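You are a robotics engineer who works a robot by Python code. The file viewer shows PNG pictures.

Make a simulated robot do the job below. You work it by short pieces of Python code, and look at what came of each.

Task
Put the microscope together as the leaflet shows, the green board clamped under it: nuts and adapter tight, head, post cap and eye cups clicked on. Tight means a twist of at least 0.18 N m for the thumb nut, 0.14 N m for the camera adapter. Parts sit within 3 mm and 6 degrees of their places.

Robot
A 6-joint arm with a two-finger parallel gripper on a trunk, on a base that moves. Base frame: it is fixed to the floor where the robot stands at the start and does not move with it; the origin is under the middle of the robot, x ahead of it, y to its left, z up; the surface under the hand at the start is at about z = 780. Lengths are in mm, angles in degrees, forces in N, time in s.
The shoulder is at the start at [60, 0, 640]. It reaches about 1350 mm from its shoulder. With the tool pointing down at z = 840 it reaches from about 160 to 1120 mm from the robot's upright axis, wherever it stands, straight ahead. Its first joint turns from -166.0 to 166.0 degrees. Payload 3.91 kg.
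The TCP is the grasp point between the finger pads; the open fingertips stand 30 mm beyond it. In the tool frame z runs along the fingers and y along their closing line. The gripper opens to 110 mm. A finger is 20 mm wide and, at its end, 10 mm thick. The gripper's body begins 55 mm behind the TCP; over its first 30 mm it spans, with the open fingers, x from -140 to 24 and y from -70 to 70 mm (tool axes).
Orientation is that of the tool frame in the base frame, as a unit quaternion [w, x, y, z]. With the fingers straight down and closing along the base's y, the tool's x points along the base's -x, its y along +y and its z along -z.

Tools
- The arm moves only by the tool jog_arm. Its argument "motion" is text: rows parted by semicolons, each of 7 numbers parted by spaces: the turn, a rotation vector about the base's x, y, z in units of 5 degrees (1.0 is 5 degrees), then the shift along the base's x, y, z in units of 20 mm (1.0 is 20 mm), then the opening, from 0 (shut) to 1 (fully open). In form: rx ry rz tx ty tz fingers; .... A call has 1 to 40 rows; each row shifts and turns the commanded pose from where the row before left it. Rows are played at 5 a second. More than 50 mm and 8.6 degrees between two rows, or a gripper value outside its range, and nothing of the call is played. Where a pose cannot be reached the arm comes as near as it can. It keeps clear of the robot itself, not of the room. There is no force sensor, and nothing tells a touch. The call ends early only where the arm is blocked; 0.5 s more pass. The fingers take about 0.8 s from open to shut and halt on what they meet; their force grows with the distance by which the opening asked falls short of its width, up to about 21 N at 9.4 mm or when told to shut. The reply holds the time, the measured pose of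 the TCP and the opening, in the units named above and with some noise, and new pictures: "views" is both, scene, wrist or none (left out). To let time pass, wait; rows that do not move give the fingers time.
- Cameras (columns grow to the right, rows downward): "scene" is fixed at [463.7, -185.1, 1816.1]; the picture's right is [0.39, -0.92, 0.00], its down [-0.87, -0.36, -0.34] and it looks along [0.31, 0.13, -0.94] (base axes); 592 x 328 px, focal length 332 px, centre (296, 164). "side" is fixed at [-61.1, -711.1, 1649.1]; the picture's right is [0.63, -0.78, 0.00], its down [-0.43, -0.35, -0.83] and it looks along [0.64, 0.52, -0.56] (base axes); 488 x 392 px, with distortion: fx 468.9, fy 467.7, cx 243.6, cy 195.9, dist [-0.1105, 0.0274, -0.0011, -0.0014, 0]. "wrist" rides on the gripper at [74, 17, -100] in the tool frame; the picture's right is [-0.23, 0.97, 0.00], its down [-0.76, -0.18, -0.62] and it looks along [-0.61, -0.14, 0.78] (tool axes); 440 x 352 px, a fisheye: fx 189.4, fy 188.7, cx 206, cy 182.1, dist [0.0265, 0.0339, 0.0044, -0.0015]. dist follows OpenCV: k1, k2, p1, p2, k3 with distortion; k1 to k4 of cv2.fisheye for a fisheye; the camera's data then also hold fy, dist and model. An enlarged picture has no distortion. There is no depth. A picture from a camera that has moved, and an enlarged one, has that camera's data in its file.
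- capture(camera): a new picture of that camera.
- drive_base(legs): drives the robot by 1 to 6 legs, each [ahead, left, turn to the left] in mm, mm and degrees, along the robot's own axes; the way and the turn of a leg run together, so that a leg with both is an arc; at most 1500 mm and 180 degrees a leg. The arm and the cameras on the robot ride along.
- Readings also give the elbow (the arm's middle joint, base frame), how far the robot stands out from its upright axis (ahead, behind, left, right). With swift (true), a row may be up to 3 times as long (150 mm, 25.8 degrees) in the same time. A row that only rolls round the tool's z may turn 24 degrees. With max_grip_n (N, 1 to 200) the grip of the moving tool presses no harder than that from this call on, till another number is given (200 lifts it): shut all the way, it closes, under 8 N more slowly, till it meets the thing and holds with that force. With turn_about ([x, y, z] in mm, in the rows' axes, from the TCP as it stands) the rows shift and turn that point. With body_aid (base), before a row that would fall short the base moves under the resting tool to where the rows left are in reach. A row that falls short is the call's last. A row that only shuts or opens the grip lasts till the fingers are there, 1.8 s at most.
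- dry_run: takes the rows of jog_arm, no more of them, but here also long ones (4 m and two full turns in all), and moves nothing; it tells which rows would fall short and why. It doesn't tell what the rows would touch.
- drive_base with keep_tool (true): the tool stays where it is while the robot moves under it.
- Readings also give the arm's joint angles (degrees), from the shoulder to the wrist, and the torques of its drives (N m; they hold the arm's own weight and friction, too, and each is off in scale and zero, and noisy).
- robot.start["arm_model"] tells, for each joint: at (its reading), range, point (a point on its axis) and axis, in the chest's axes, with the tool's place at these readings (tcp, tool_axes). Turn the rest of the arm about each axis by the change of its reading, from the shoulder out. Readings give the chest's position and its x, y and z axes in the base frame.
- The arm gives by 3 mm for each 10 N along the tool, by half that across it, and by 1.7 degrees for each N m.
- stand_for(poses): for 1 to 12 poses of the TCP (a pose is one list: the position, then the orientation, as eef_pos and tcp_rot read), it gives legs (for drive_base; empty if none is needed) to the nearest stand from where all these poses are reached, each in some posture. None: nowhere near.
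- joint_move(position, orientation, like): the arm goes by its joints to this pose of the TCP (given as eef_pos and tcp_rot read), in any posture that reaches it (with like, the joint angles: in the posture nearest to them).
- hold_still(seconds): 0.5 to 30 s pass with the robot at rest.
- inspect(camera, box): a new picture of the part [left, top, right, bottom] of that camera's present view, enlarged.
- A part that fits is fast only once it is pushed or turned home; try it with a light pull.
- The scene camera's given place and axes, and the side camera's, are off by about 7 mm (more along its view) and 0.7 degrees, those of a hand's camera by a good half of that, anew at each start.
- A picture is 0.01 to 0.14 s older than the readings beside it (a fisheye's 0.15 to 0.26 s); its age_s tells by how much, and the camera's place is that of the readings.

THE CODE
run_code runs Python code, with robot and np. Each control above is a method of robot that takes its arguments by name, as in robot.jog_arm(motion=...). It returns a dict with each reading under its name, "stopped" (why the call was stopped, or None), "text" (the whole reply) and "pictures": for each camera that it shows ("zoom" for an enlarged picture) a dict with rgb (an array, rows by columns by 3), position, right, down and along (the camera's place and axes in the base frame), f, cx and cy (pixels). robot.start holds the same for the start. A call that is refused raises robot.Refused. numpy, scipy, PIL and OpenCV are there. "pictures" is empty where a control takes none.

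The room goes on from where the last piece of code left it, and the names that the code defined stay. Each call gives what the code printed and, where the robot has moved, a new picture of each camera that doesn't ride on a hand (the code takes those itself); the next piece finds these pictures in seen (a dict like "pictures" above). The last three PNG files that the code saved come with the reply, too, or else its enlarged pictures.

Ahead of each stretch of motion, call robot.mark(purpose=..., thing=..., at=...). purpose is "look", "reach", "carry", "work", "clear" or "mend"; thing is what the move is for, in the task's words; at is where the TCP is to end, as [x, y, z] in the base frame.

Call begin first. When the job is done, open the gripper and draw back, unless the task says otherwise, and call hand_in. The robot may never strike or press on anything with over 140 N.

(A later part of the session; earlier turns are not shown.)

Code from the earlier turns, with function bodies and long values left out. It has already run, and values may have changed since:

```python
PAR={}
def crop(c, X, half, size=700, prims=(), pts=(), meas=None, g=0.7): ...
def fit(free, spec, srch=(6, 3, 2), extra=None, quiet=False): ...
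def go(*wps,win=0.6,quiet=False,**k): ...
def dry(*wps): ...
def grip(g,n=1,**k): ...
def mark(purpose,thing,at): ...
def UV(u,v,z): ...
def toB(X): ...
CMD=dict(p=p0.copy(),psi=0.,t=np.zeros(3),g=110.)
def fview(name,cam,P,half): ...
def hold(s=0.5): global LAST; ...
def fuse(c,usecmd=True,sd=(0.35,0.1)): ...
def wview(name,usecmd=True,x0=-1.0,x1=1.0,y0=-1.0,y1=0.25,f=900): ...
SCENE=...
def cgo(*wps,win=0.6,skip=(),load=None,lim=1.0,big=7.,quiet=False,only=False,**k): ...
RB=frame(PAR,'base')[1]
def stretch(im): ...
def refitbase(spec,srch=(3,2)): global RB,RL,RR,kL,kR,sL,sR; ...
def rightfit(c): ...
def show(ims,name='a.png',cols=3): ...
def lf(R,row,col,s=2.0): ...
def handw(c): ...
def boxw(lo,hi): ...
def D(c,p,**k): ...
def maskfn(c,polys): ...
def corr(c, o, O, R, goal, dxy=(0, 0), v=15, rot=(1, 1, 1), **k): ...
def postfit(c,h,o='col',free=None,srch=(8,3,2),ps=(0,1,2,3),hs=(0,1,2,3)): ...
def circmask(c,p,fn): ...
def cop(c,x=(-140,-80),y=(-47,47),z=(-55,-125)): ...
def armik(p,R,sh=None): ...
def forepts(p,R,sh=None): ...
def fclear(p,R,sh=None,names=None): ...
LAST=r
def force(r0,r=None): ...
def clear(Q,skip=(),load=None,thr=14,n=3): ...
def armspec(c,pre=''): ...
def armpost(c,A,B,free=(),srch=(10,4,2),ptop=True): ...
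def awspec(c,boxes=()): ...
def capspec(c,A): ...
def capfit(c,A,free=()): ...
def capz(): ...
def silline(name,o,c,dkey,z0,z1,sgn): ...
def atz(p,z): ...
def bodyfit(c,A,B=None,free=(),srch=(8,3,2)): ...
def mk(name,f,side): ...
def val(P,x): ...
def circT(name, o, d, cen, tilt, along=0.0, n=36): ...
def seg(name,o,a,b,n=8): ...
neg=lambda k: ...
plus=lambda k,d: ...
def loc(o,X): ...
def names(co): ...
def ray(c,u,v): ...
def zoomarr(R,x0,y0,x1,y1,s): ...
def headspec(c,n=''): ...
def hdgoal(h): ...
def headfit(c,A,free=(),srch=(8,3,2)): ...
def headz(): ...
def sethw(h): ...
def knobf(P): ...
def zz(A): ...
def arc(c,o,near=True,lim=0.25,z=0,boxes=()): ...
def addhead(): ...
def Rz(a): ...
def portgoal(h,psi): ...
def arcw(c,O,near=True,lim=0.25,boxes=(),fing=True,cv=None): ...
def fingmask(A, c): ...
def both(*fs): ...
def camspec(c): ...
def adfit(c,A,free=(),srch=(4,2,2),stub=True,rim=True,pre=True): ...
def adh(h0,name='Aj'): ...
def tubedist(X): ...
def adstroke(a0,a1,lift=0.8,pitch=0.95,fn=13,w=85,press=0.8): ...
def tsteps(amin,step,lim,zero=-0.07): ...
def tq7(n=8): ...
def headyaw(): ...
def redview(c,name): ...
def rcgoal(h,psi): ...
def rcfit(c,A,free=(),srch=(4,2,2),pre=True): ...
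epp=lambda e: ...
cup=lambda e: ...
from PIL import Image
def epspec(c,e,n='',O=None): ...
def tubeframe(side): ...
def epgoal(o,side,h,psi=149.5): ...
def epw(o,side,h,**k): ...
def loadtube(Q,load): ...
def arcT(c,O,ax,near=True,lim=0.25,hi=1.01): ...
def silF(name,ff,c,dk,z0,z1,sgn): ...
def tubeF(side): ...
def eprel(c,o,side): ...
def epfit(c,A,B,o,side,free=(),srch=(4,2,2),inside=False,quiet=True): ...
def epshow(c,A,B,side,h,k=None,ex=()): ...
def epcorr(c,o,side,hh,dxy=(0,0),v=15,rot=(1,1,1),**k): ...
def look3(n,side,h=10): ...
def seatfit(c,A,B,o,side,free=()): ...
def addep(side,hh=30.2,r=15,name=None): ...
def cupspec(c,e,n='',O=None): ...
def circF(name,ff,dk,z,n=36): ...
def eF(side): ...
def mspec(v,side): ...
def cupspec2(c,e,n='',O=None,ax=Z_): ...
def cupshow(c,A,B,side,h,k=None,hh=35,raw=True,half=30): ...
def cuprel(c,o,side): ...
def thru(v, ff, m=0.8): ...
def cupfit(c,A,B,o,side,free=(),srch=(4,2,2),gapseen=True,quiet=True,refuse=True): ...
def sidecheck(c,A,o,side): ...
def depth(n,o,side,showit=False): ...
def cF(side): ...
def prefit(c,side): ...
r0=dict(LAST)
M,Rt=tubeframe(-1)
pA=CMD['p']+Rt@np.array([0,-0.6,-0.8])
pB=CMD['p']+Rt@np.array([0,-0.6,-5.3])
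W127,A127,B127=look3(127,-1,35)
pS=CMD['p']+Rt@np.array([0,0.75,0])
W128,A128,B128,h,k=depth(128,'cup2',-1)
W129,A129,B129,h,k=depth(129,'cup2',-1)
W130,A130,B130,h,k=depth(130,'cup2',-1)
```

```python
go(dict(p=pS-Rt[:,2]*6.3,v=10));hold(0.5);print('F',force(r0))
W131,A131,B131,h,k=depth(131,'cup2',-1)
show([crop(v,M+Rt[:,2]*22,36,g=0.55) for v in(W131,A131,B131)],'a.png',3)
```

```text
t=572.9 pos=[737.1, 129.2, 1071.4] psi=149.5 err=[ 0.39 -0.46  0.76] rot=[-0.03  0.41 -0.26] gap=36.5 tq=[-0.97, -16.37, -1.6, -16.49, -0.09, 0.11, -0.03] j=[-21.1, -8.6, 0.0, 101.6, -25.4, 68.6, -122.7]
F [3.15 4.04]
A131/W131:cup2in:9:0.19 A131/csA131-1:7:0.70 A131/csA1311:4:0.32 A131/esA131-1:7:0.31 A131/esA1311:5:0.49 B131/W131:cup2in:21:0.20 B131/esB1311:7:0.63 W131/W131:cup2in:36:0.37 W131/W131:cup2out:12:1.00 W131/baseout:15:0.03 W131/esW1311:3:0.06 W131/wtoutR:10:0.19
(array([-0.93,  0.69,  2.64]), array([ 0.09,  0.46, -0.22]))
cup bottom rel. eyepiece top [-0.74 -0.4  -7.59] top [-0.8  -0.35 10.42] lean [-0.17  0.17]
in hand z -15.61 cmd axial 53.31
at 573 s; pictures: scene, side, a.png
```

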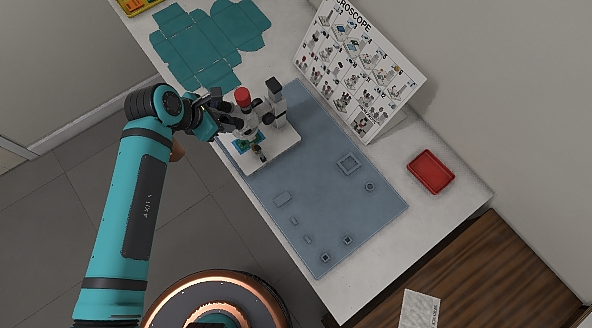

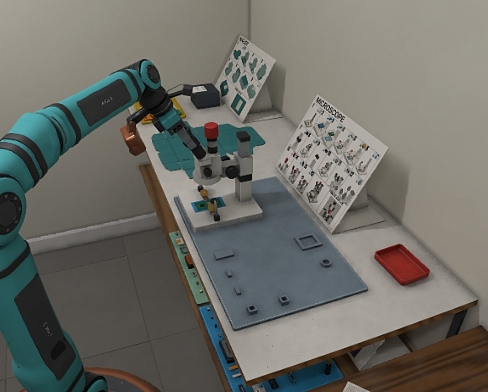

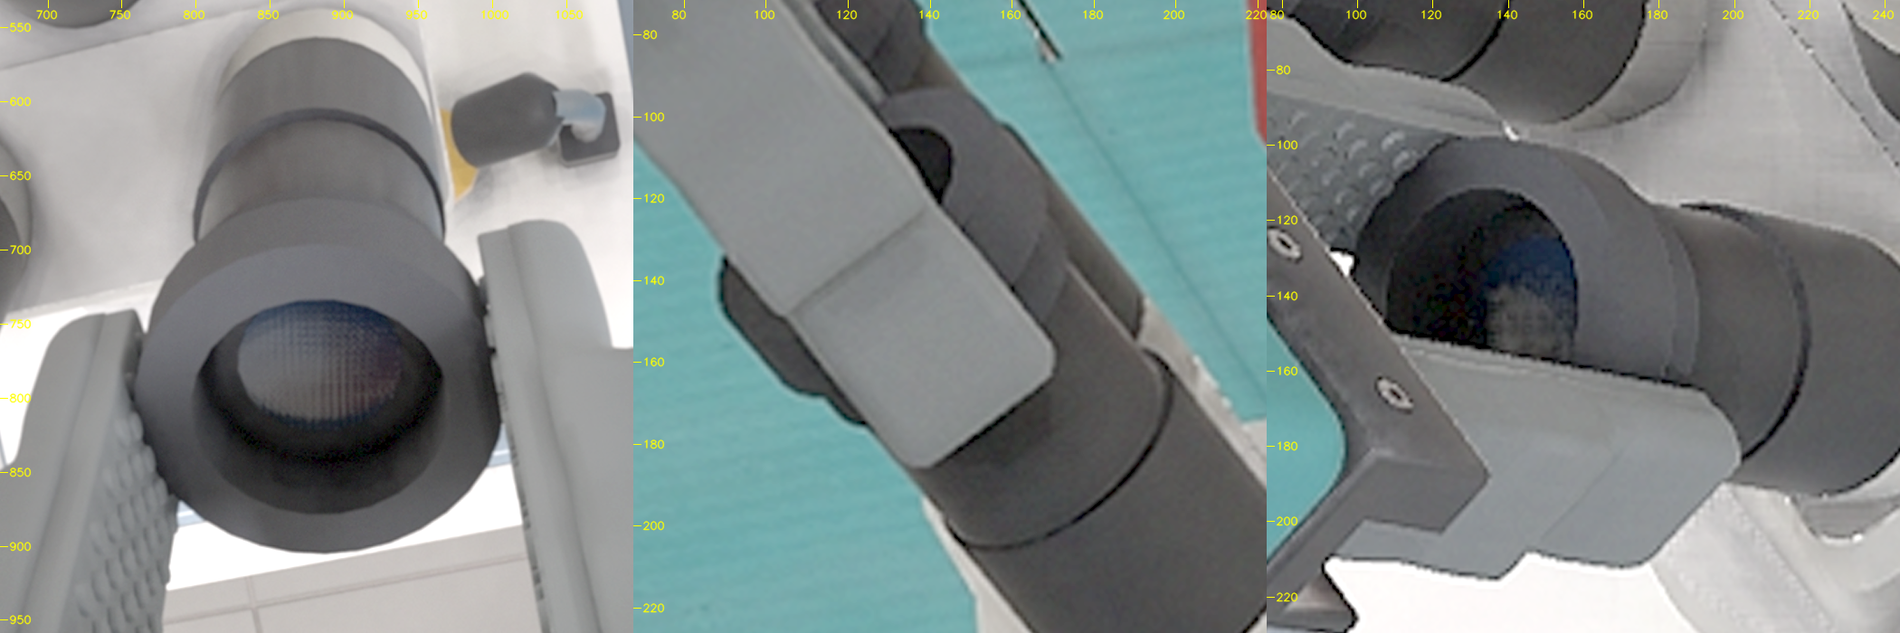

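```python
p0=CMD['p'].copy();ax=Rt[:,2]
SCENE['cupR']=([-19,-19,22],[19,19,40],toB(M),RB.T@Rt)
mark('clear','eye cup',p0+ax*170)
grip(46,2)
path=[dict(p=p0+ax*55,v=90),dict(p=p0+ax*170,g=110,v=140)]
Q=cgo(*path,only=True);dry(*path)
cgo(*path)
hold(0.6)
W132=wview('W132');fuse(W132,usecmd=False,sd=(1.5,0.12))
A132=fview('A132','side',UV(20,0,130),(190,190));B132=fview('B132','scene',UV(20,0,130),(190,190))
show([crop(A132,UV(20,0,130),190,size=950),crop(B132,UV(20,0,130),190,size=950)],'a.png',2)
show([crop(W132,UV(-10,0,170),170,size=1000)],'b.png',1)
```

```text
t=574.2 pos=[737.2, 130.6, 1071.6] psi=149.5 err=[0.49 0.94 0.96] rot=[-0.03  0.41 -0.26] gap=46.3 tq=[-1.19, -17.91, -1.56, -18.46, -0.2, -0.03, -0.19] j=[-21.1, -8.5, 0.0, 101.6, -25.5, 68.6, -122.7]
clearance (11 rows): fingers-cupR 3.5@0.3, fingers-epR 7.6@0.3, fingers-cupL 10.4@0.7, fingers-hdR 13.0@0.3
forearm (214.1, 'hdR')
every row is in reach
clearance (11 rows): fingers-cupR 3.5@0.3, fingers-epR 7.6@0.3, fingers-cupL 10.4@0.7, fingers-hdR 13.0@0.3
forearm (214.1, 'hdR')
t=576.9 pos=[661.7, 173.0, 1217.6] psi=149.5 err=[-0.53  0.05  0.4 ] rot=[-0.03  0.41 -0.26] gap=108.0 tq=[-1.15, -13.9, -1.06, -17.46, -0.35, -0.07, -0.1] j=[-29.5, -10.8, 0.0, 88.1, -26.3, 86.5, -122.2]
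at 577 s; pictures: scene, side, a.png, b.png
```

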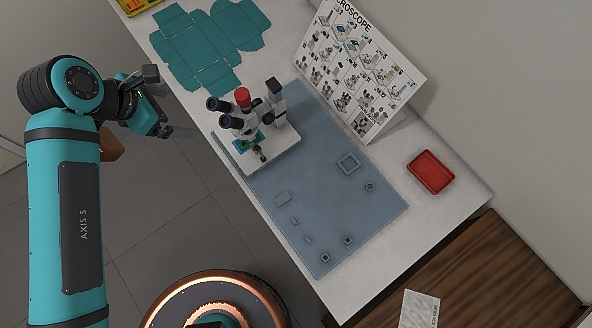

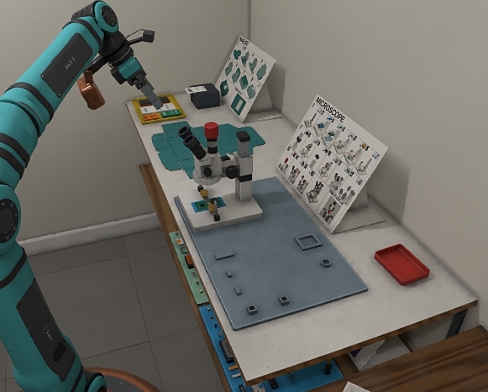

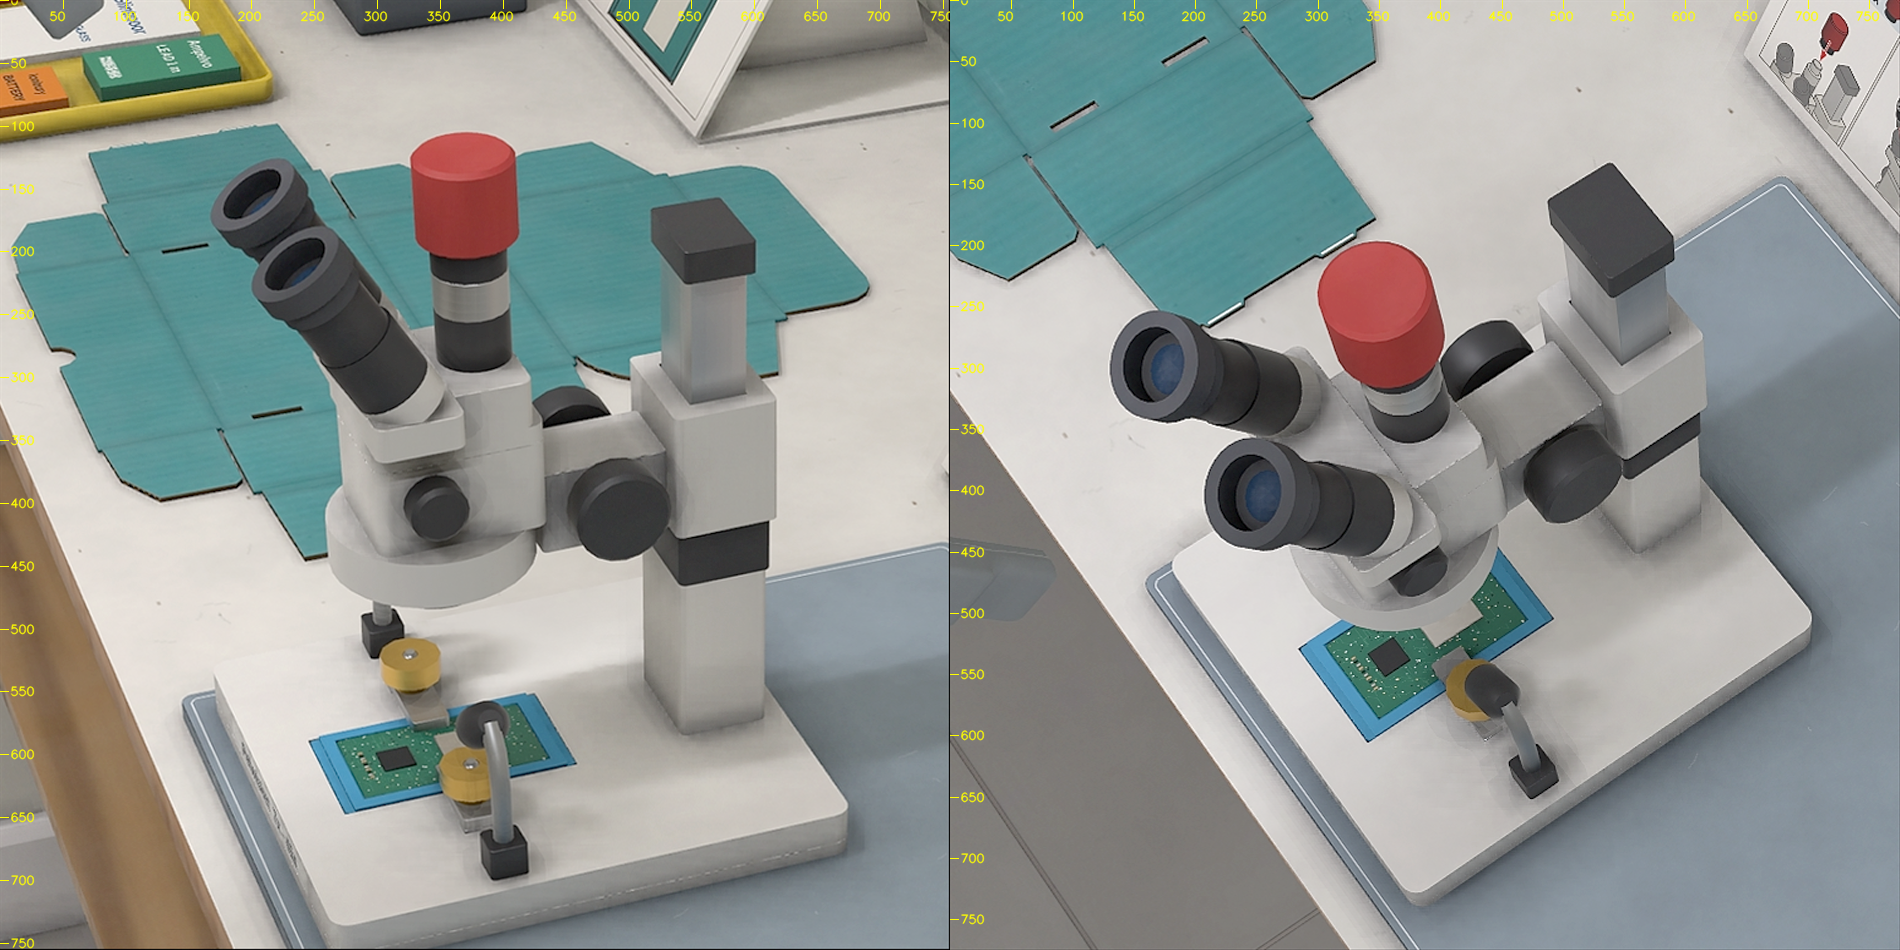

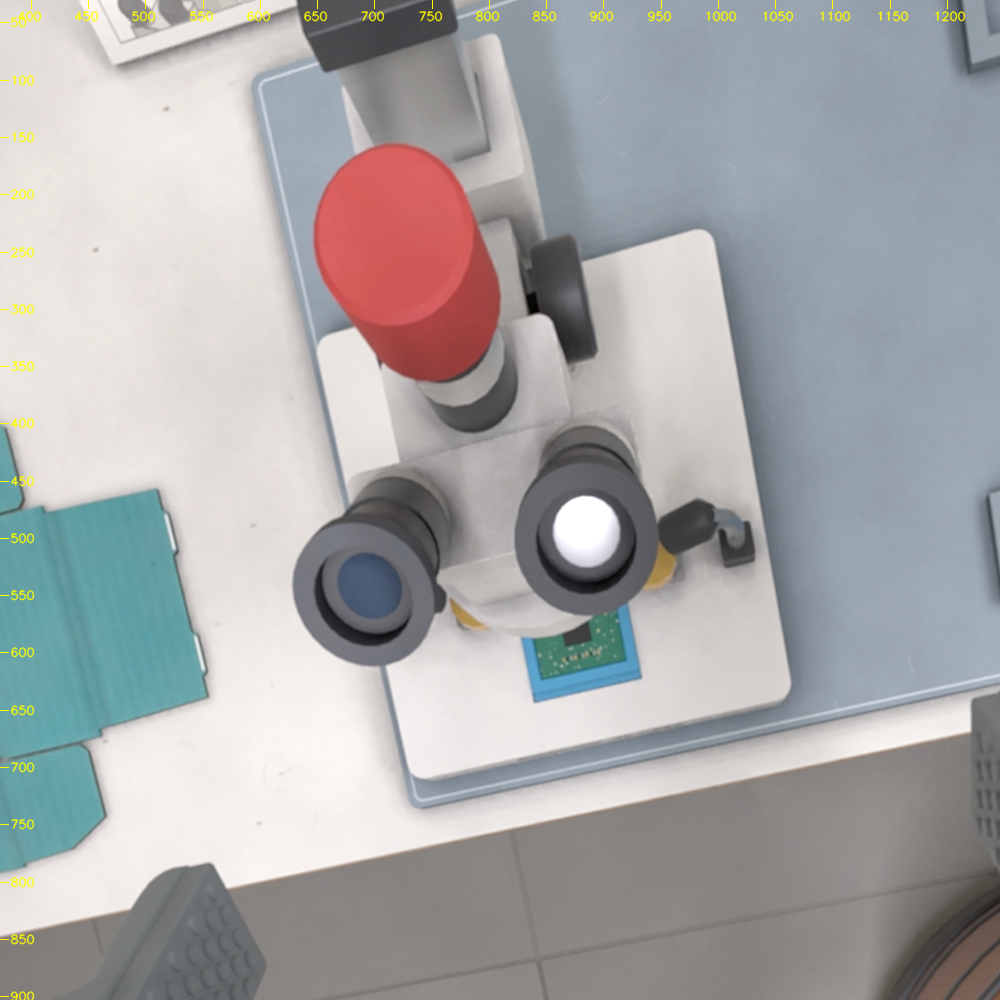

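```python
PAR['cR.z']=9.9;circF('cRin',cF(-1),'cup.i',0.);circF('cRout',cF(-1),'cup.o',0.)
S=[D(v,p,thr=3) for v in(A132,B132) for p in('cLin','cRin')]+[D(B132,s+'lens',keep=thru(B132,cF(sd),1.5),thr=3) for s,sd in(('eL',1),('eR',-1))]
k=fit([s+'.'+kk for s in('eL','eR') for kk in('dx','dy','dz')]+['cL.z','cR.z'],S,srch=(3,2,1.5))
L=cF(1)(PAR)[0];R_=cF(-1)(PAR)[0];d=RB.T@(L-R_);print('cups',toB(L),toB(R_),'yaw',np.degrees(np.arctan2(-d[0],d[1])))
pr=['cLin','cRin','cLout','cRout','baseout','whblock','whplate','awblock','wadbot']
show([crop(A132,UV(20,0,130),190,size=950,prims=pr),crop(B132,UV(20,0,130),190,size=950,prims=pr)],'a.png',2)
st=robot.start['pictures']
ims=[]
for cam in('side','scene'):
    now=robot.capture(camera=cam)['pictures'][cam]['rgb']
    ims.append(np.hstack([st[cam]['rgb'],now]))
Image.fromarray(ims[0]).resize((1952,784),Image.LANCZOS).save('b.png')
Image.fromarray(ims[1]).resize((1776,492),Image.LANCZOS).save('c.png')
```

```text
eL.dx=-0.24(0.08)  eL.dy=-0.06(0.14)  eL.dz=-0.30(0.23)  eR.dx=-0.33(0.08)  eR.dy=0.04(0.12)  eR.dz=-0.13(0.24)  cL.z=9.85(0.18)  cR.z=9.86(0.19)
   res A132/cLin:36:0.23 A132/cRin:36:0.28 B132/cLin:36:0.13 B132/cRin:36:0.13 B132/eLlens:18:0.12 B132/eRlens:19:0.12
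cups [-54.84  30.36 253.01] [-54.91 -31.6  252.97] yaw -0.05996729413791309
at 577 s; pictures: a.png, b.png, c.png
```

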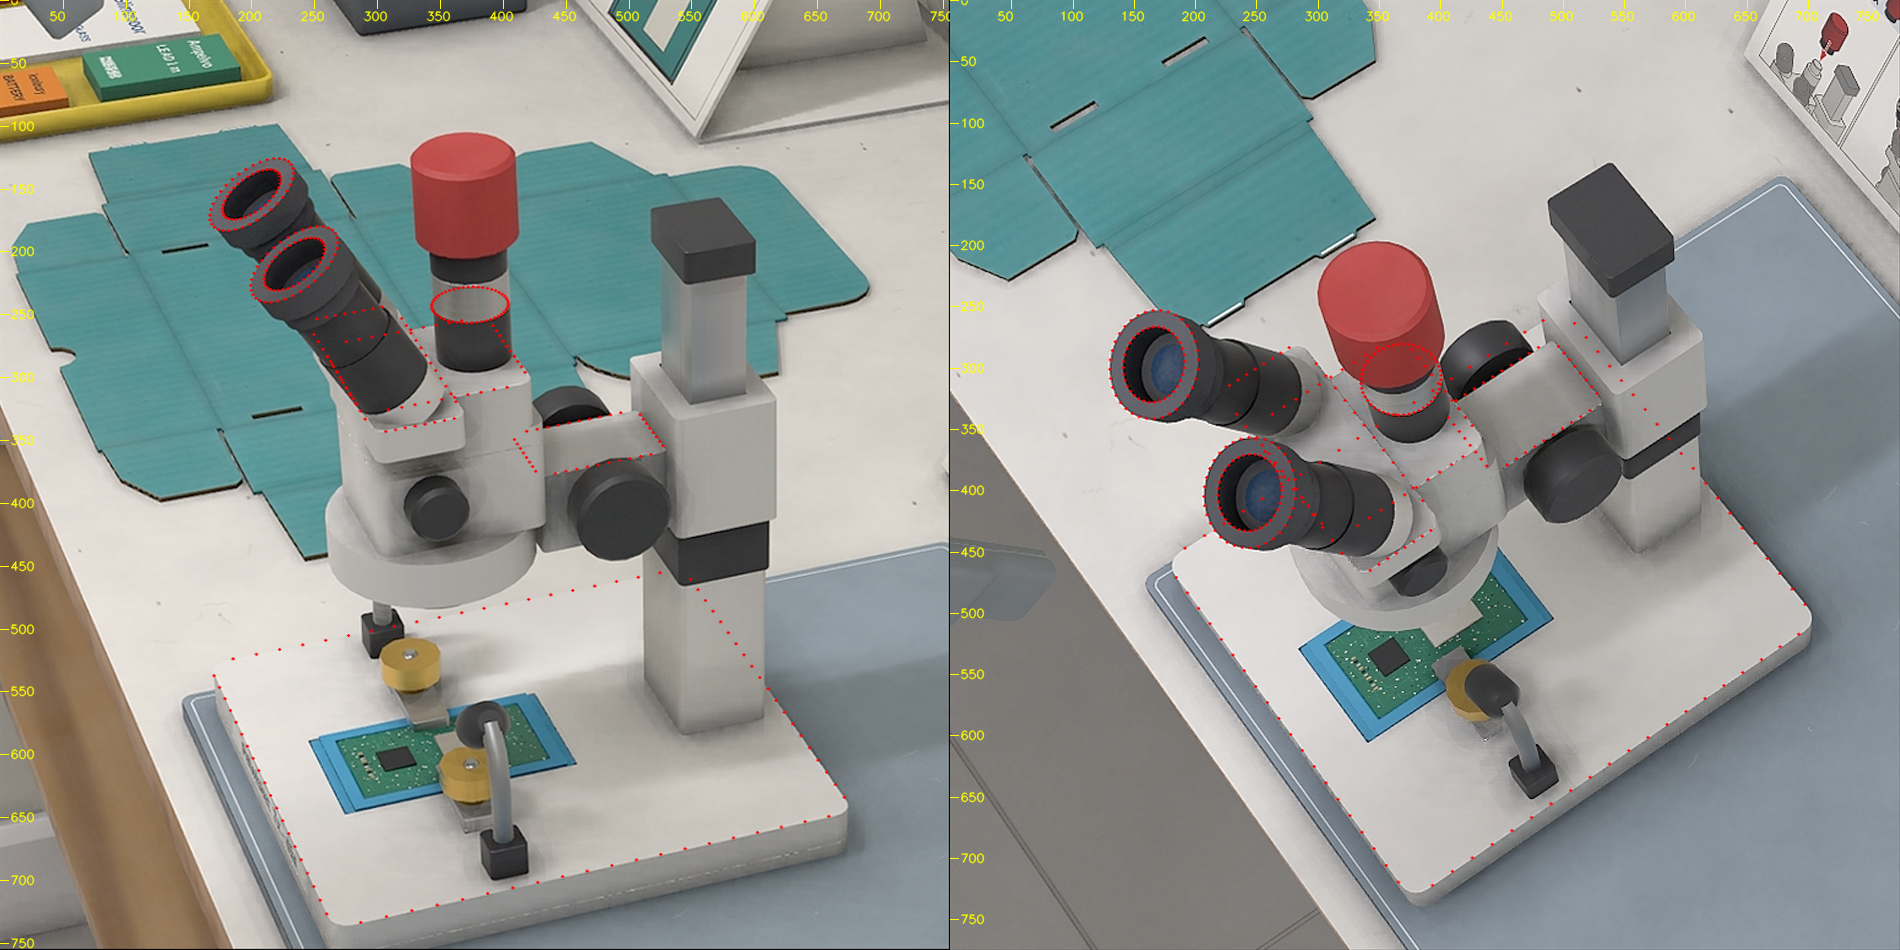

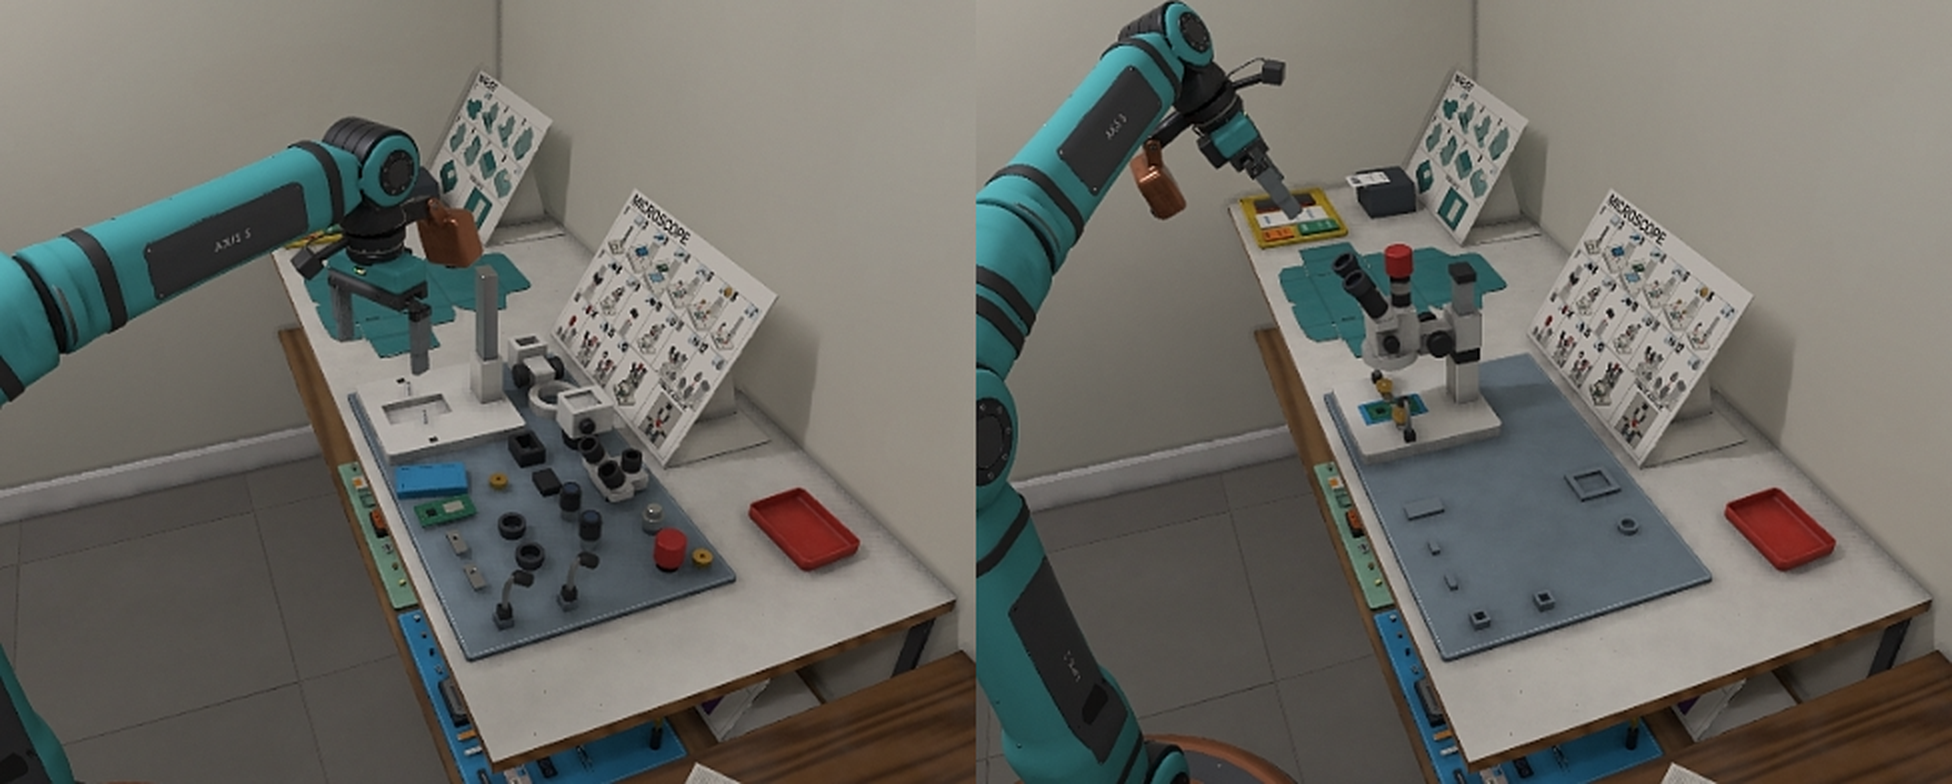

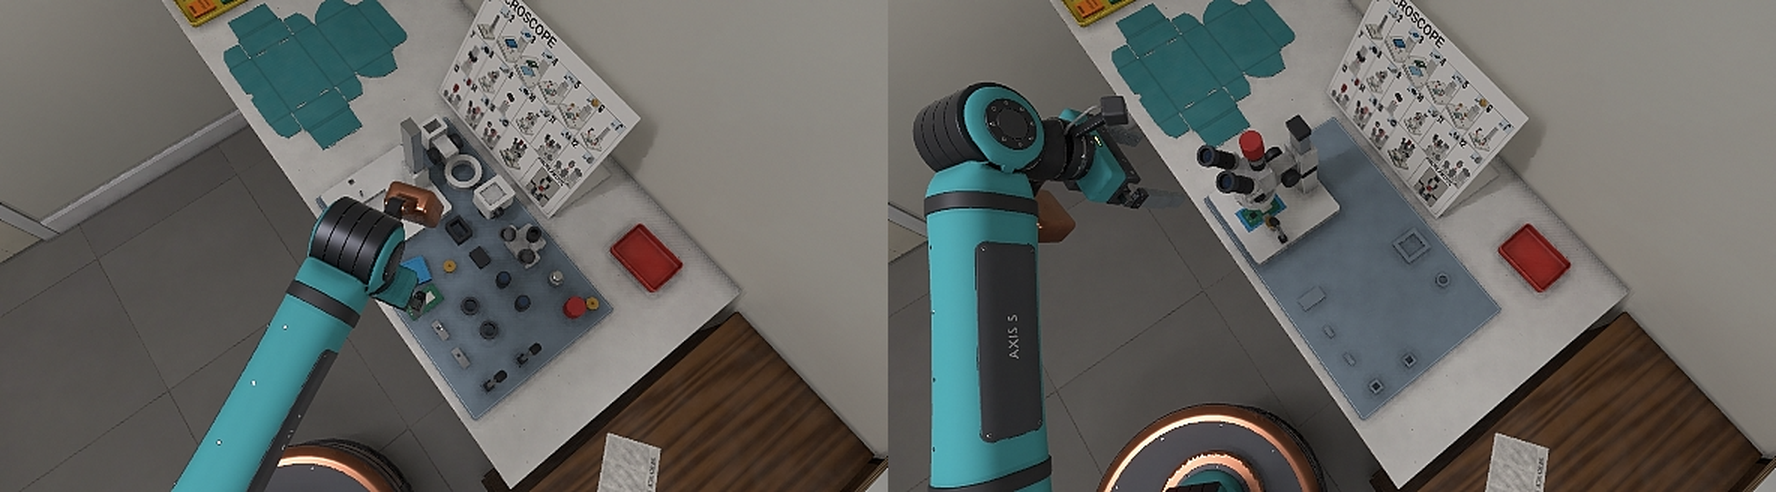

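Request:
hand_in()

```text
Handed in.
```

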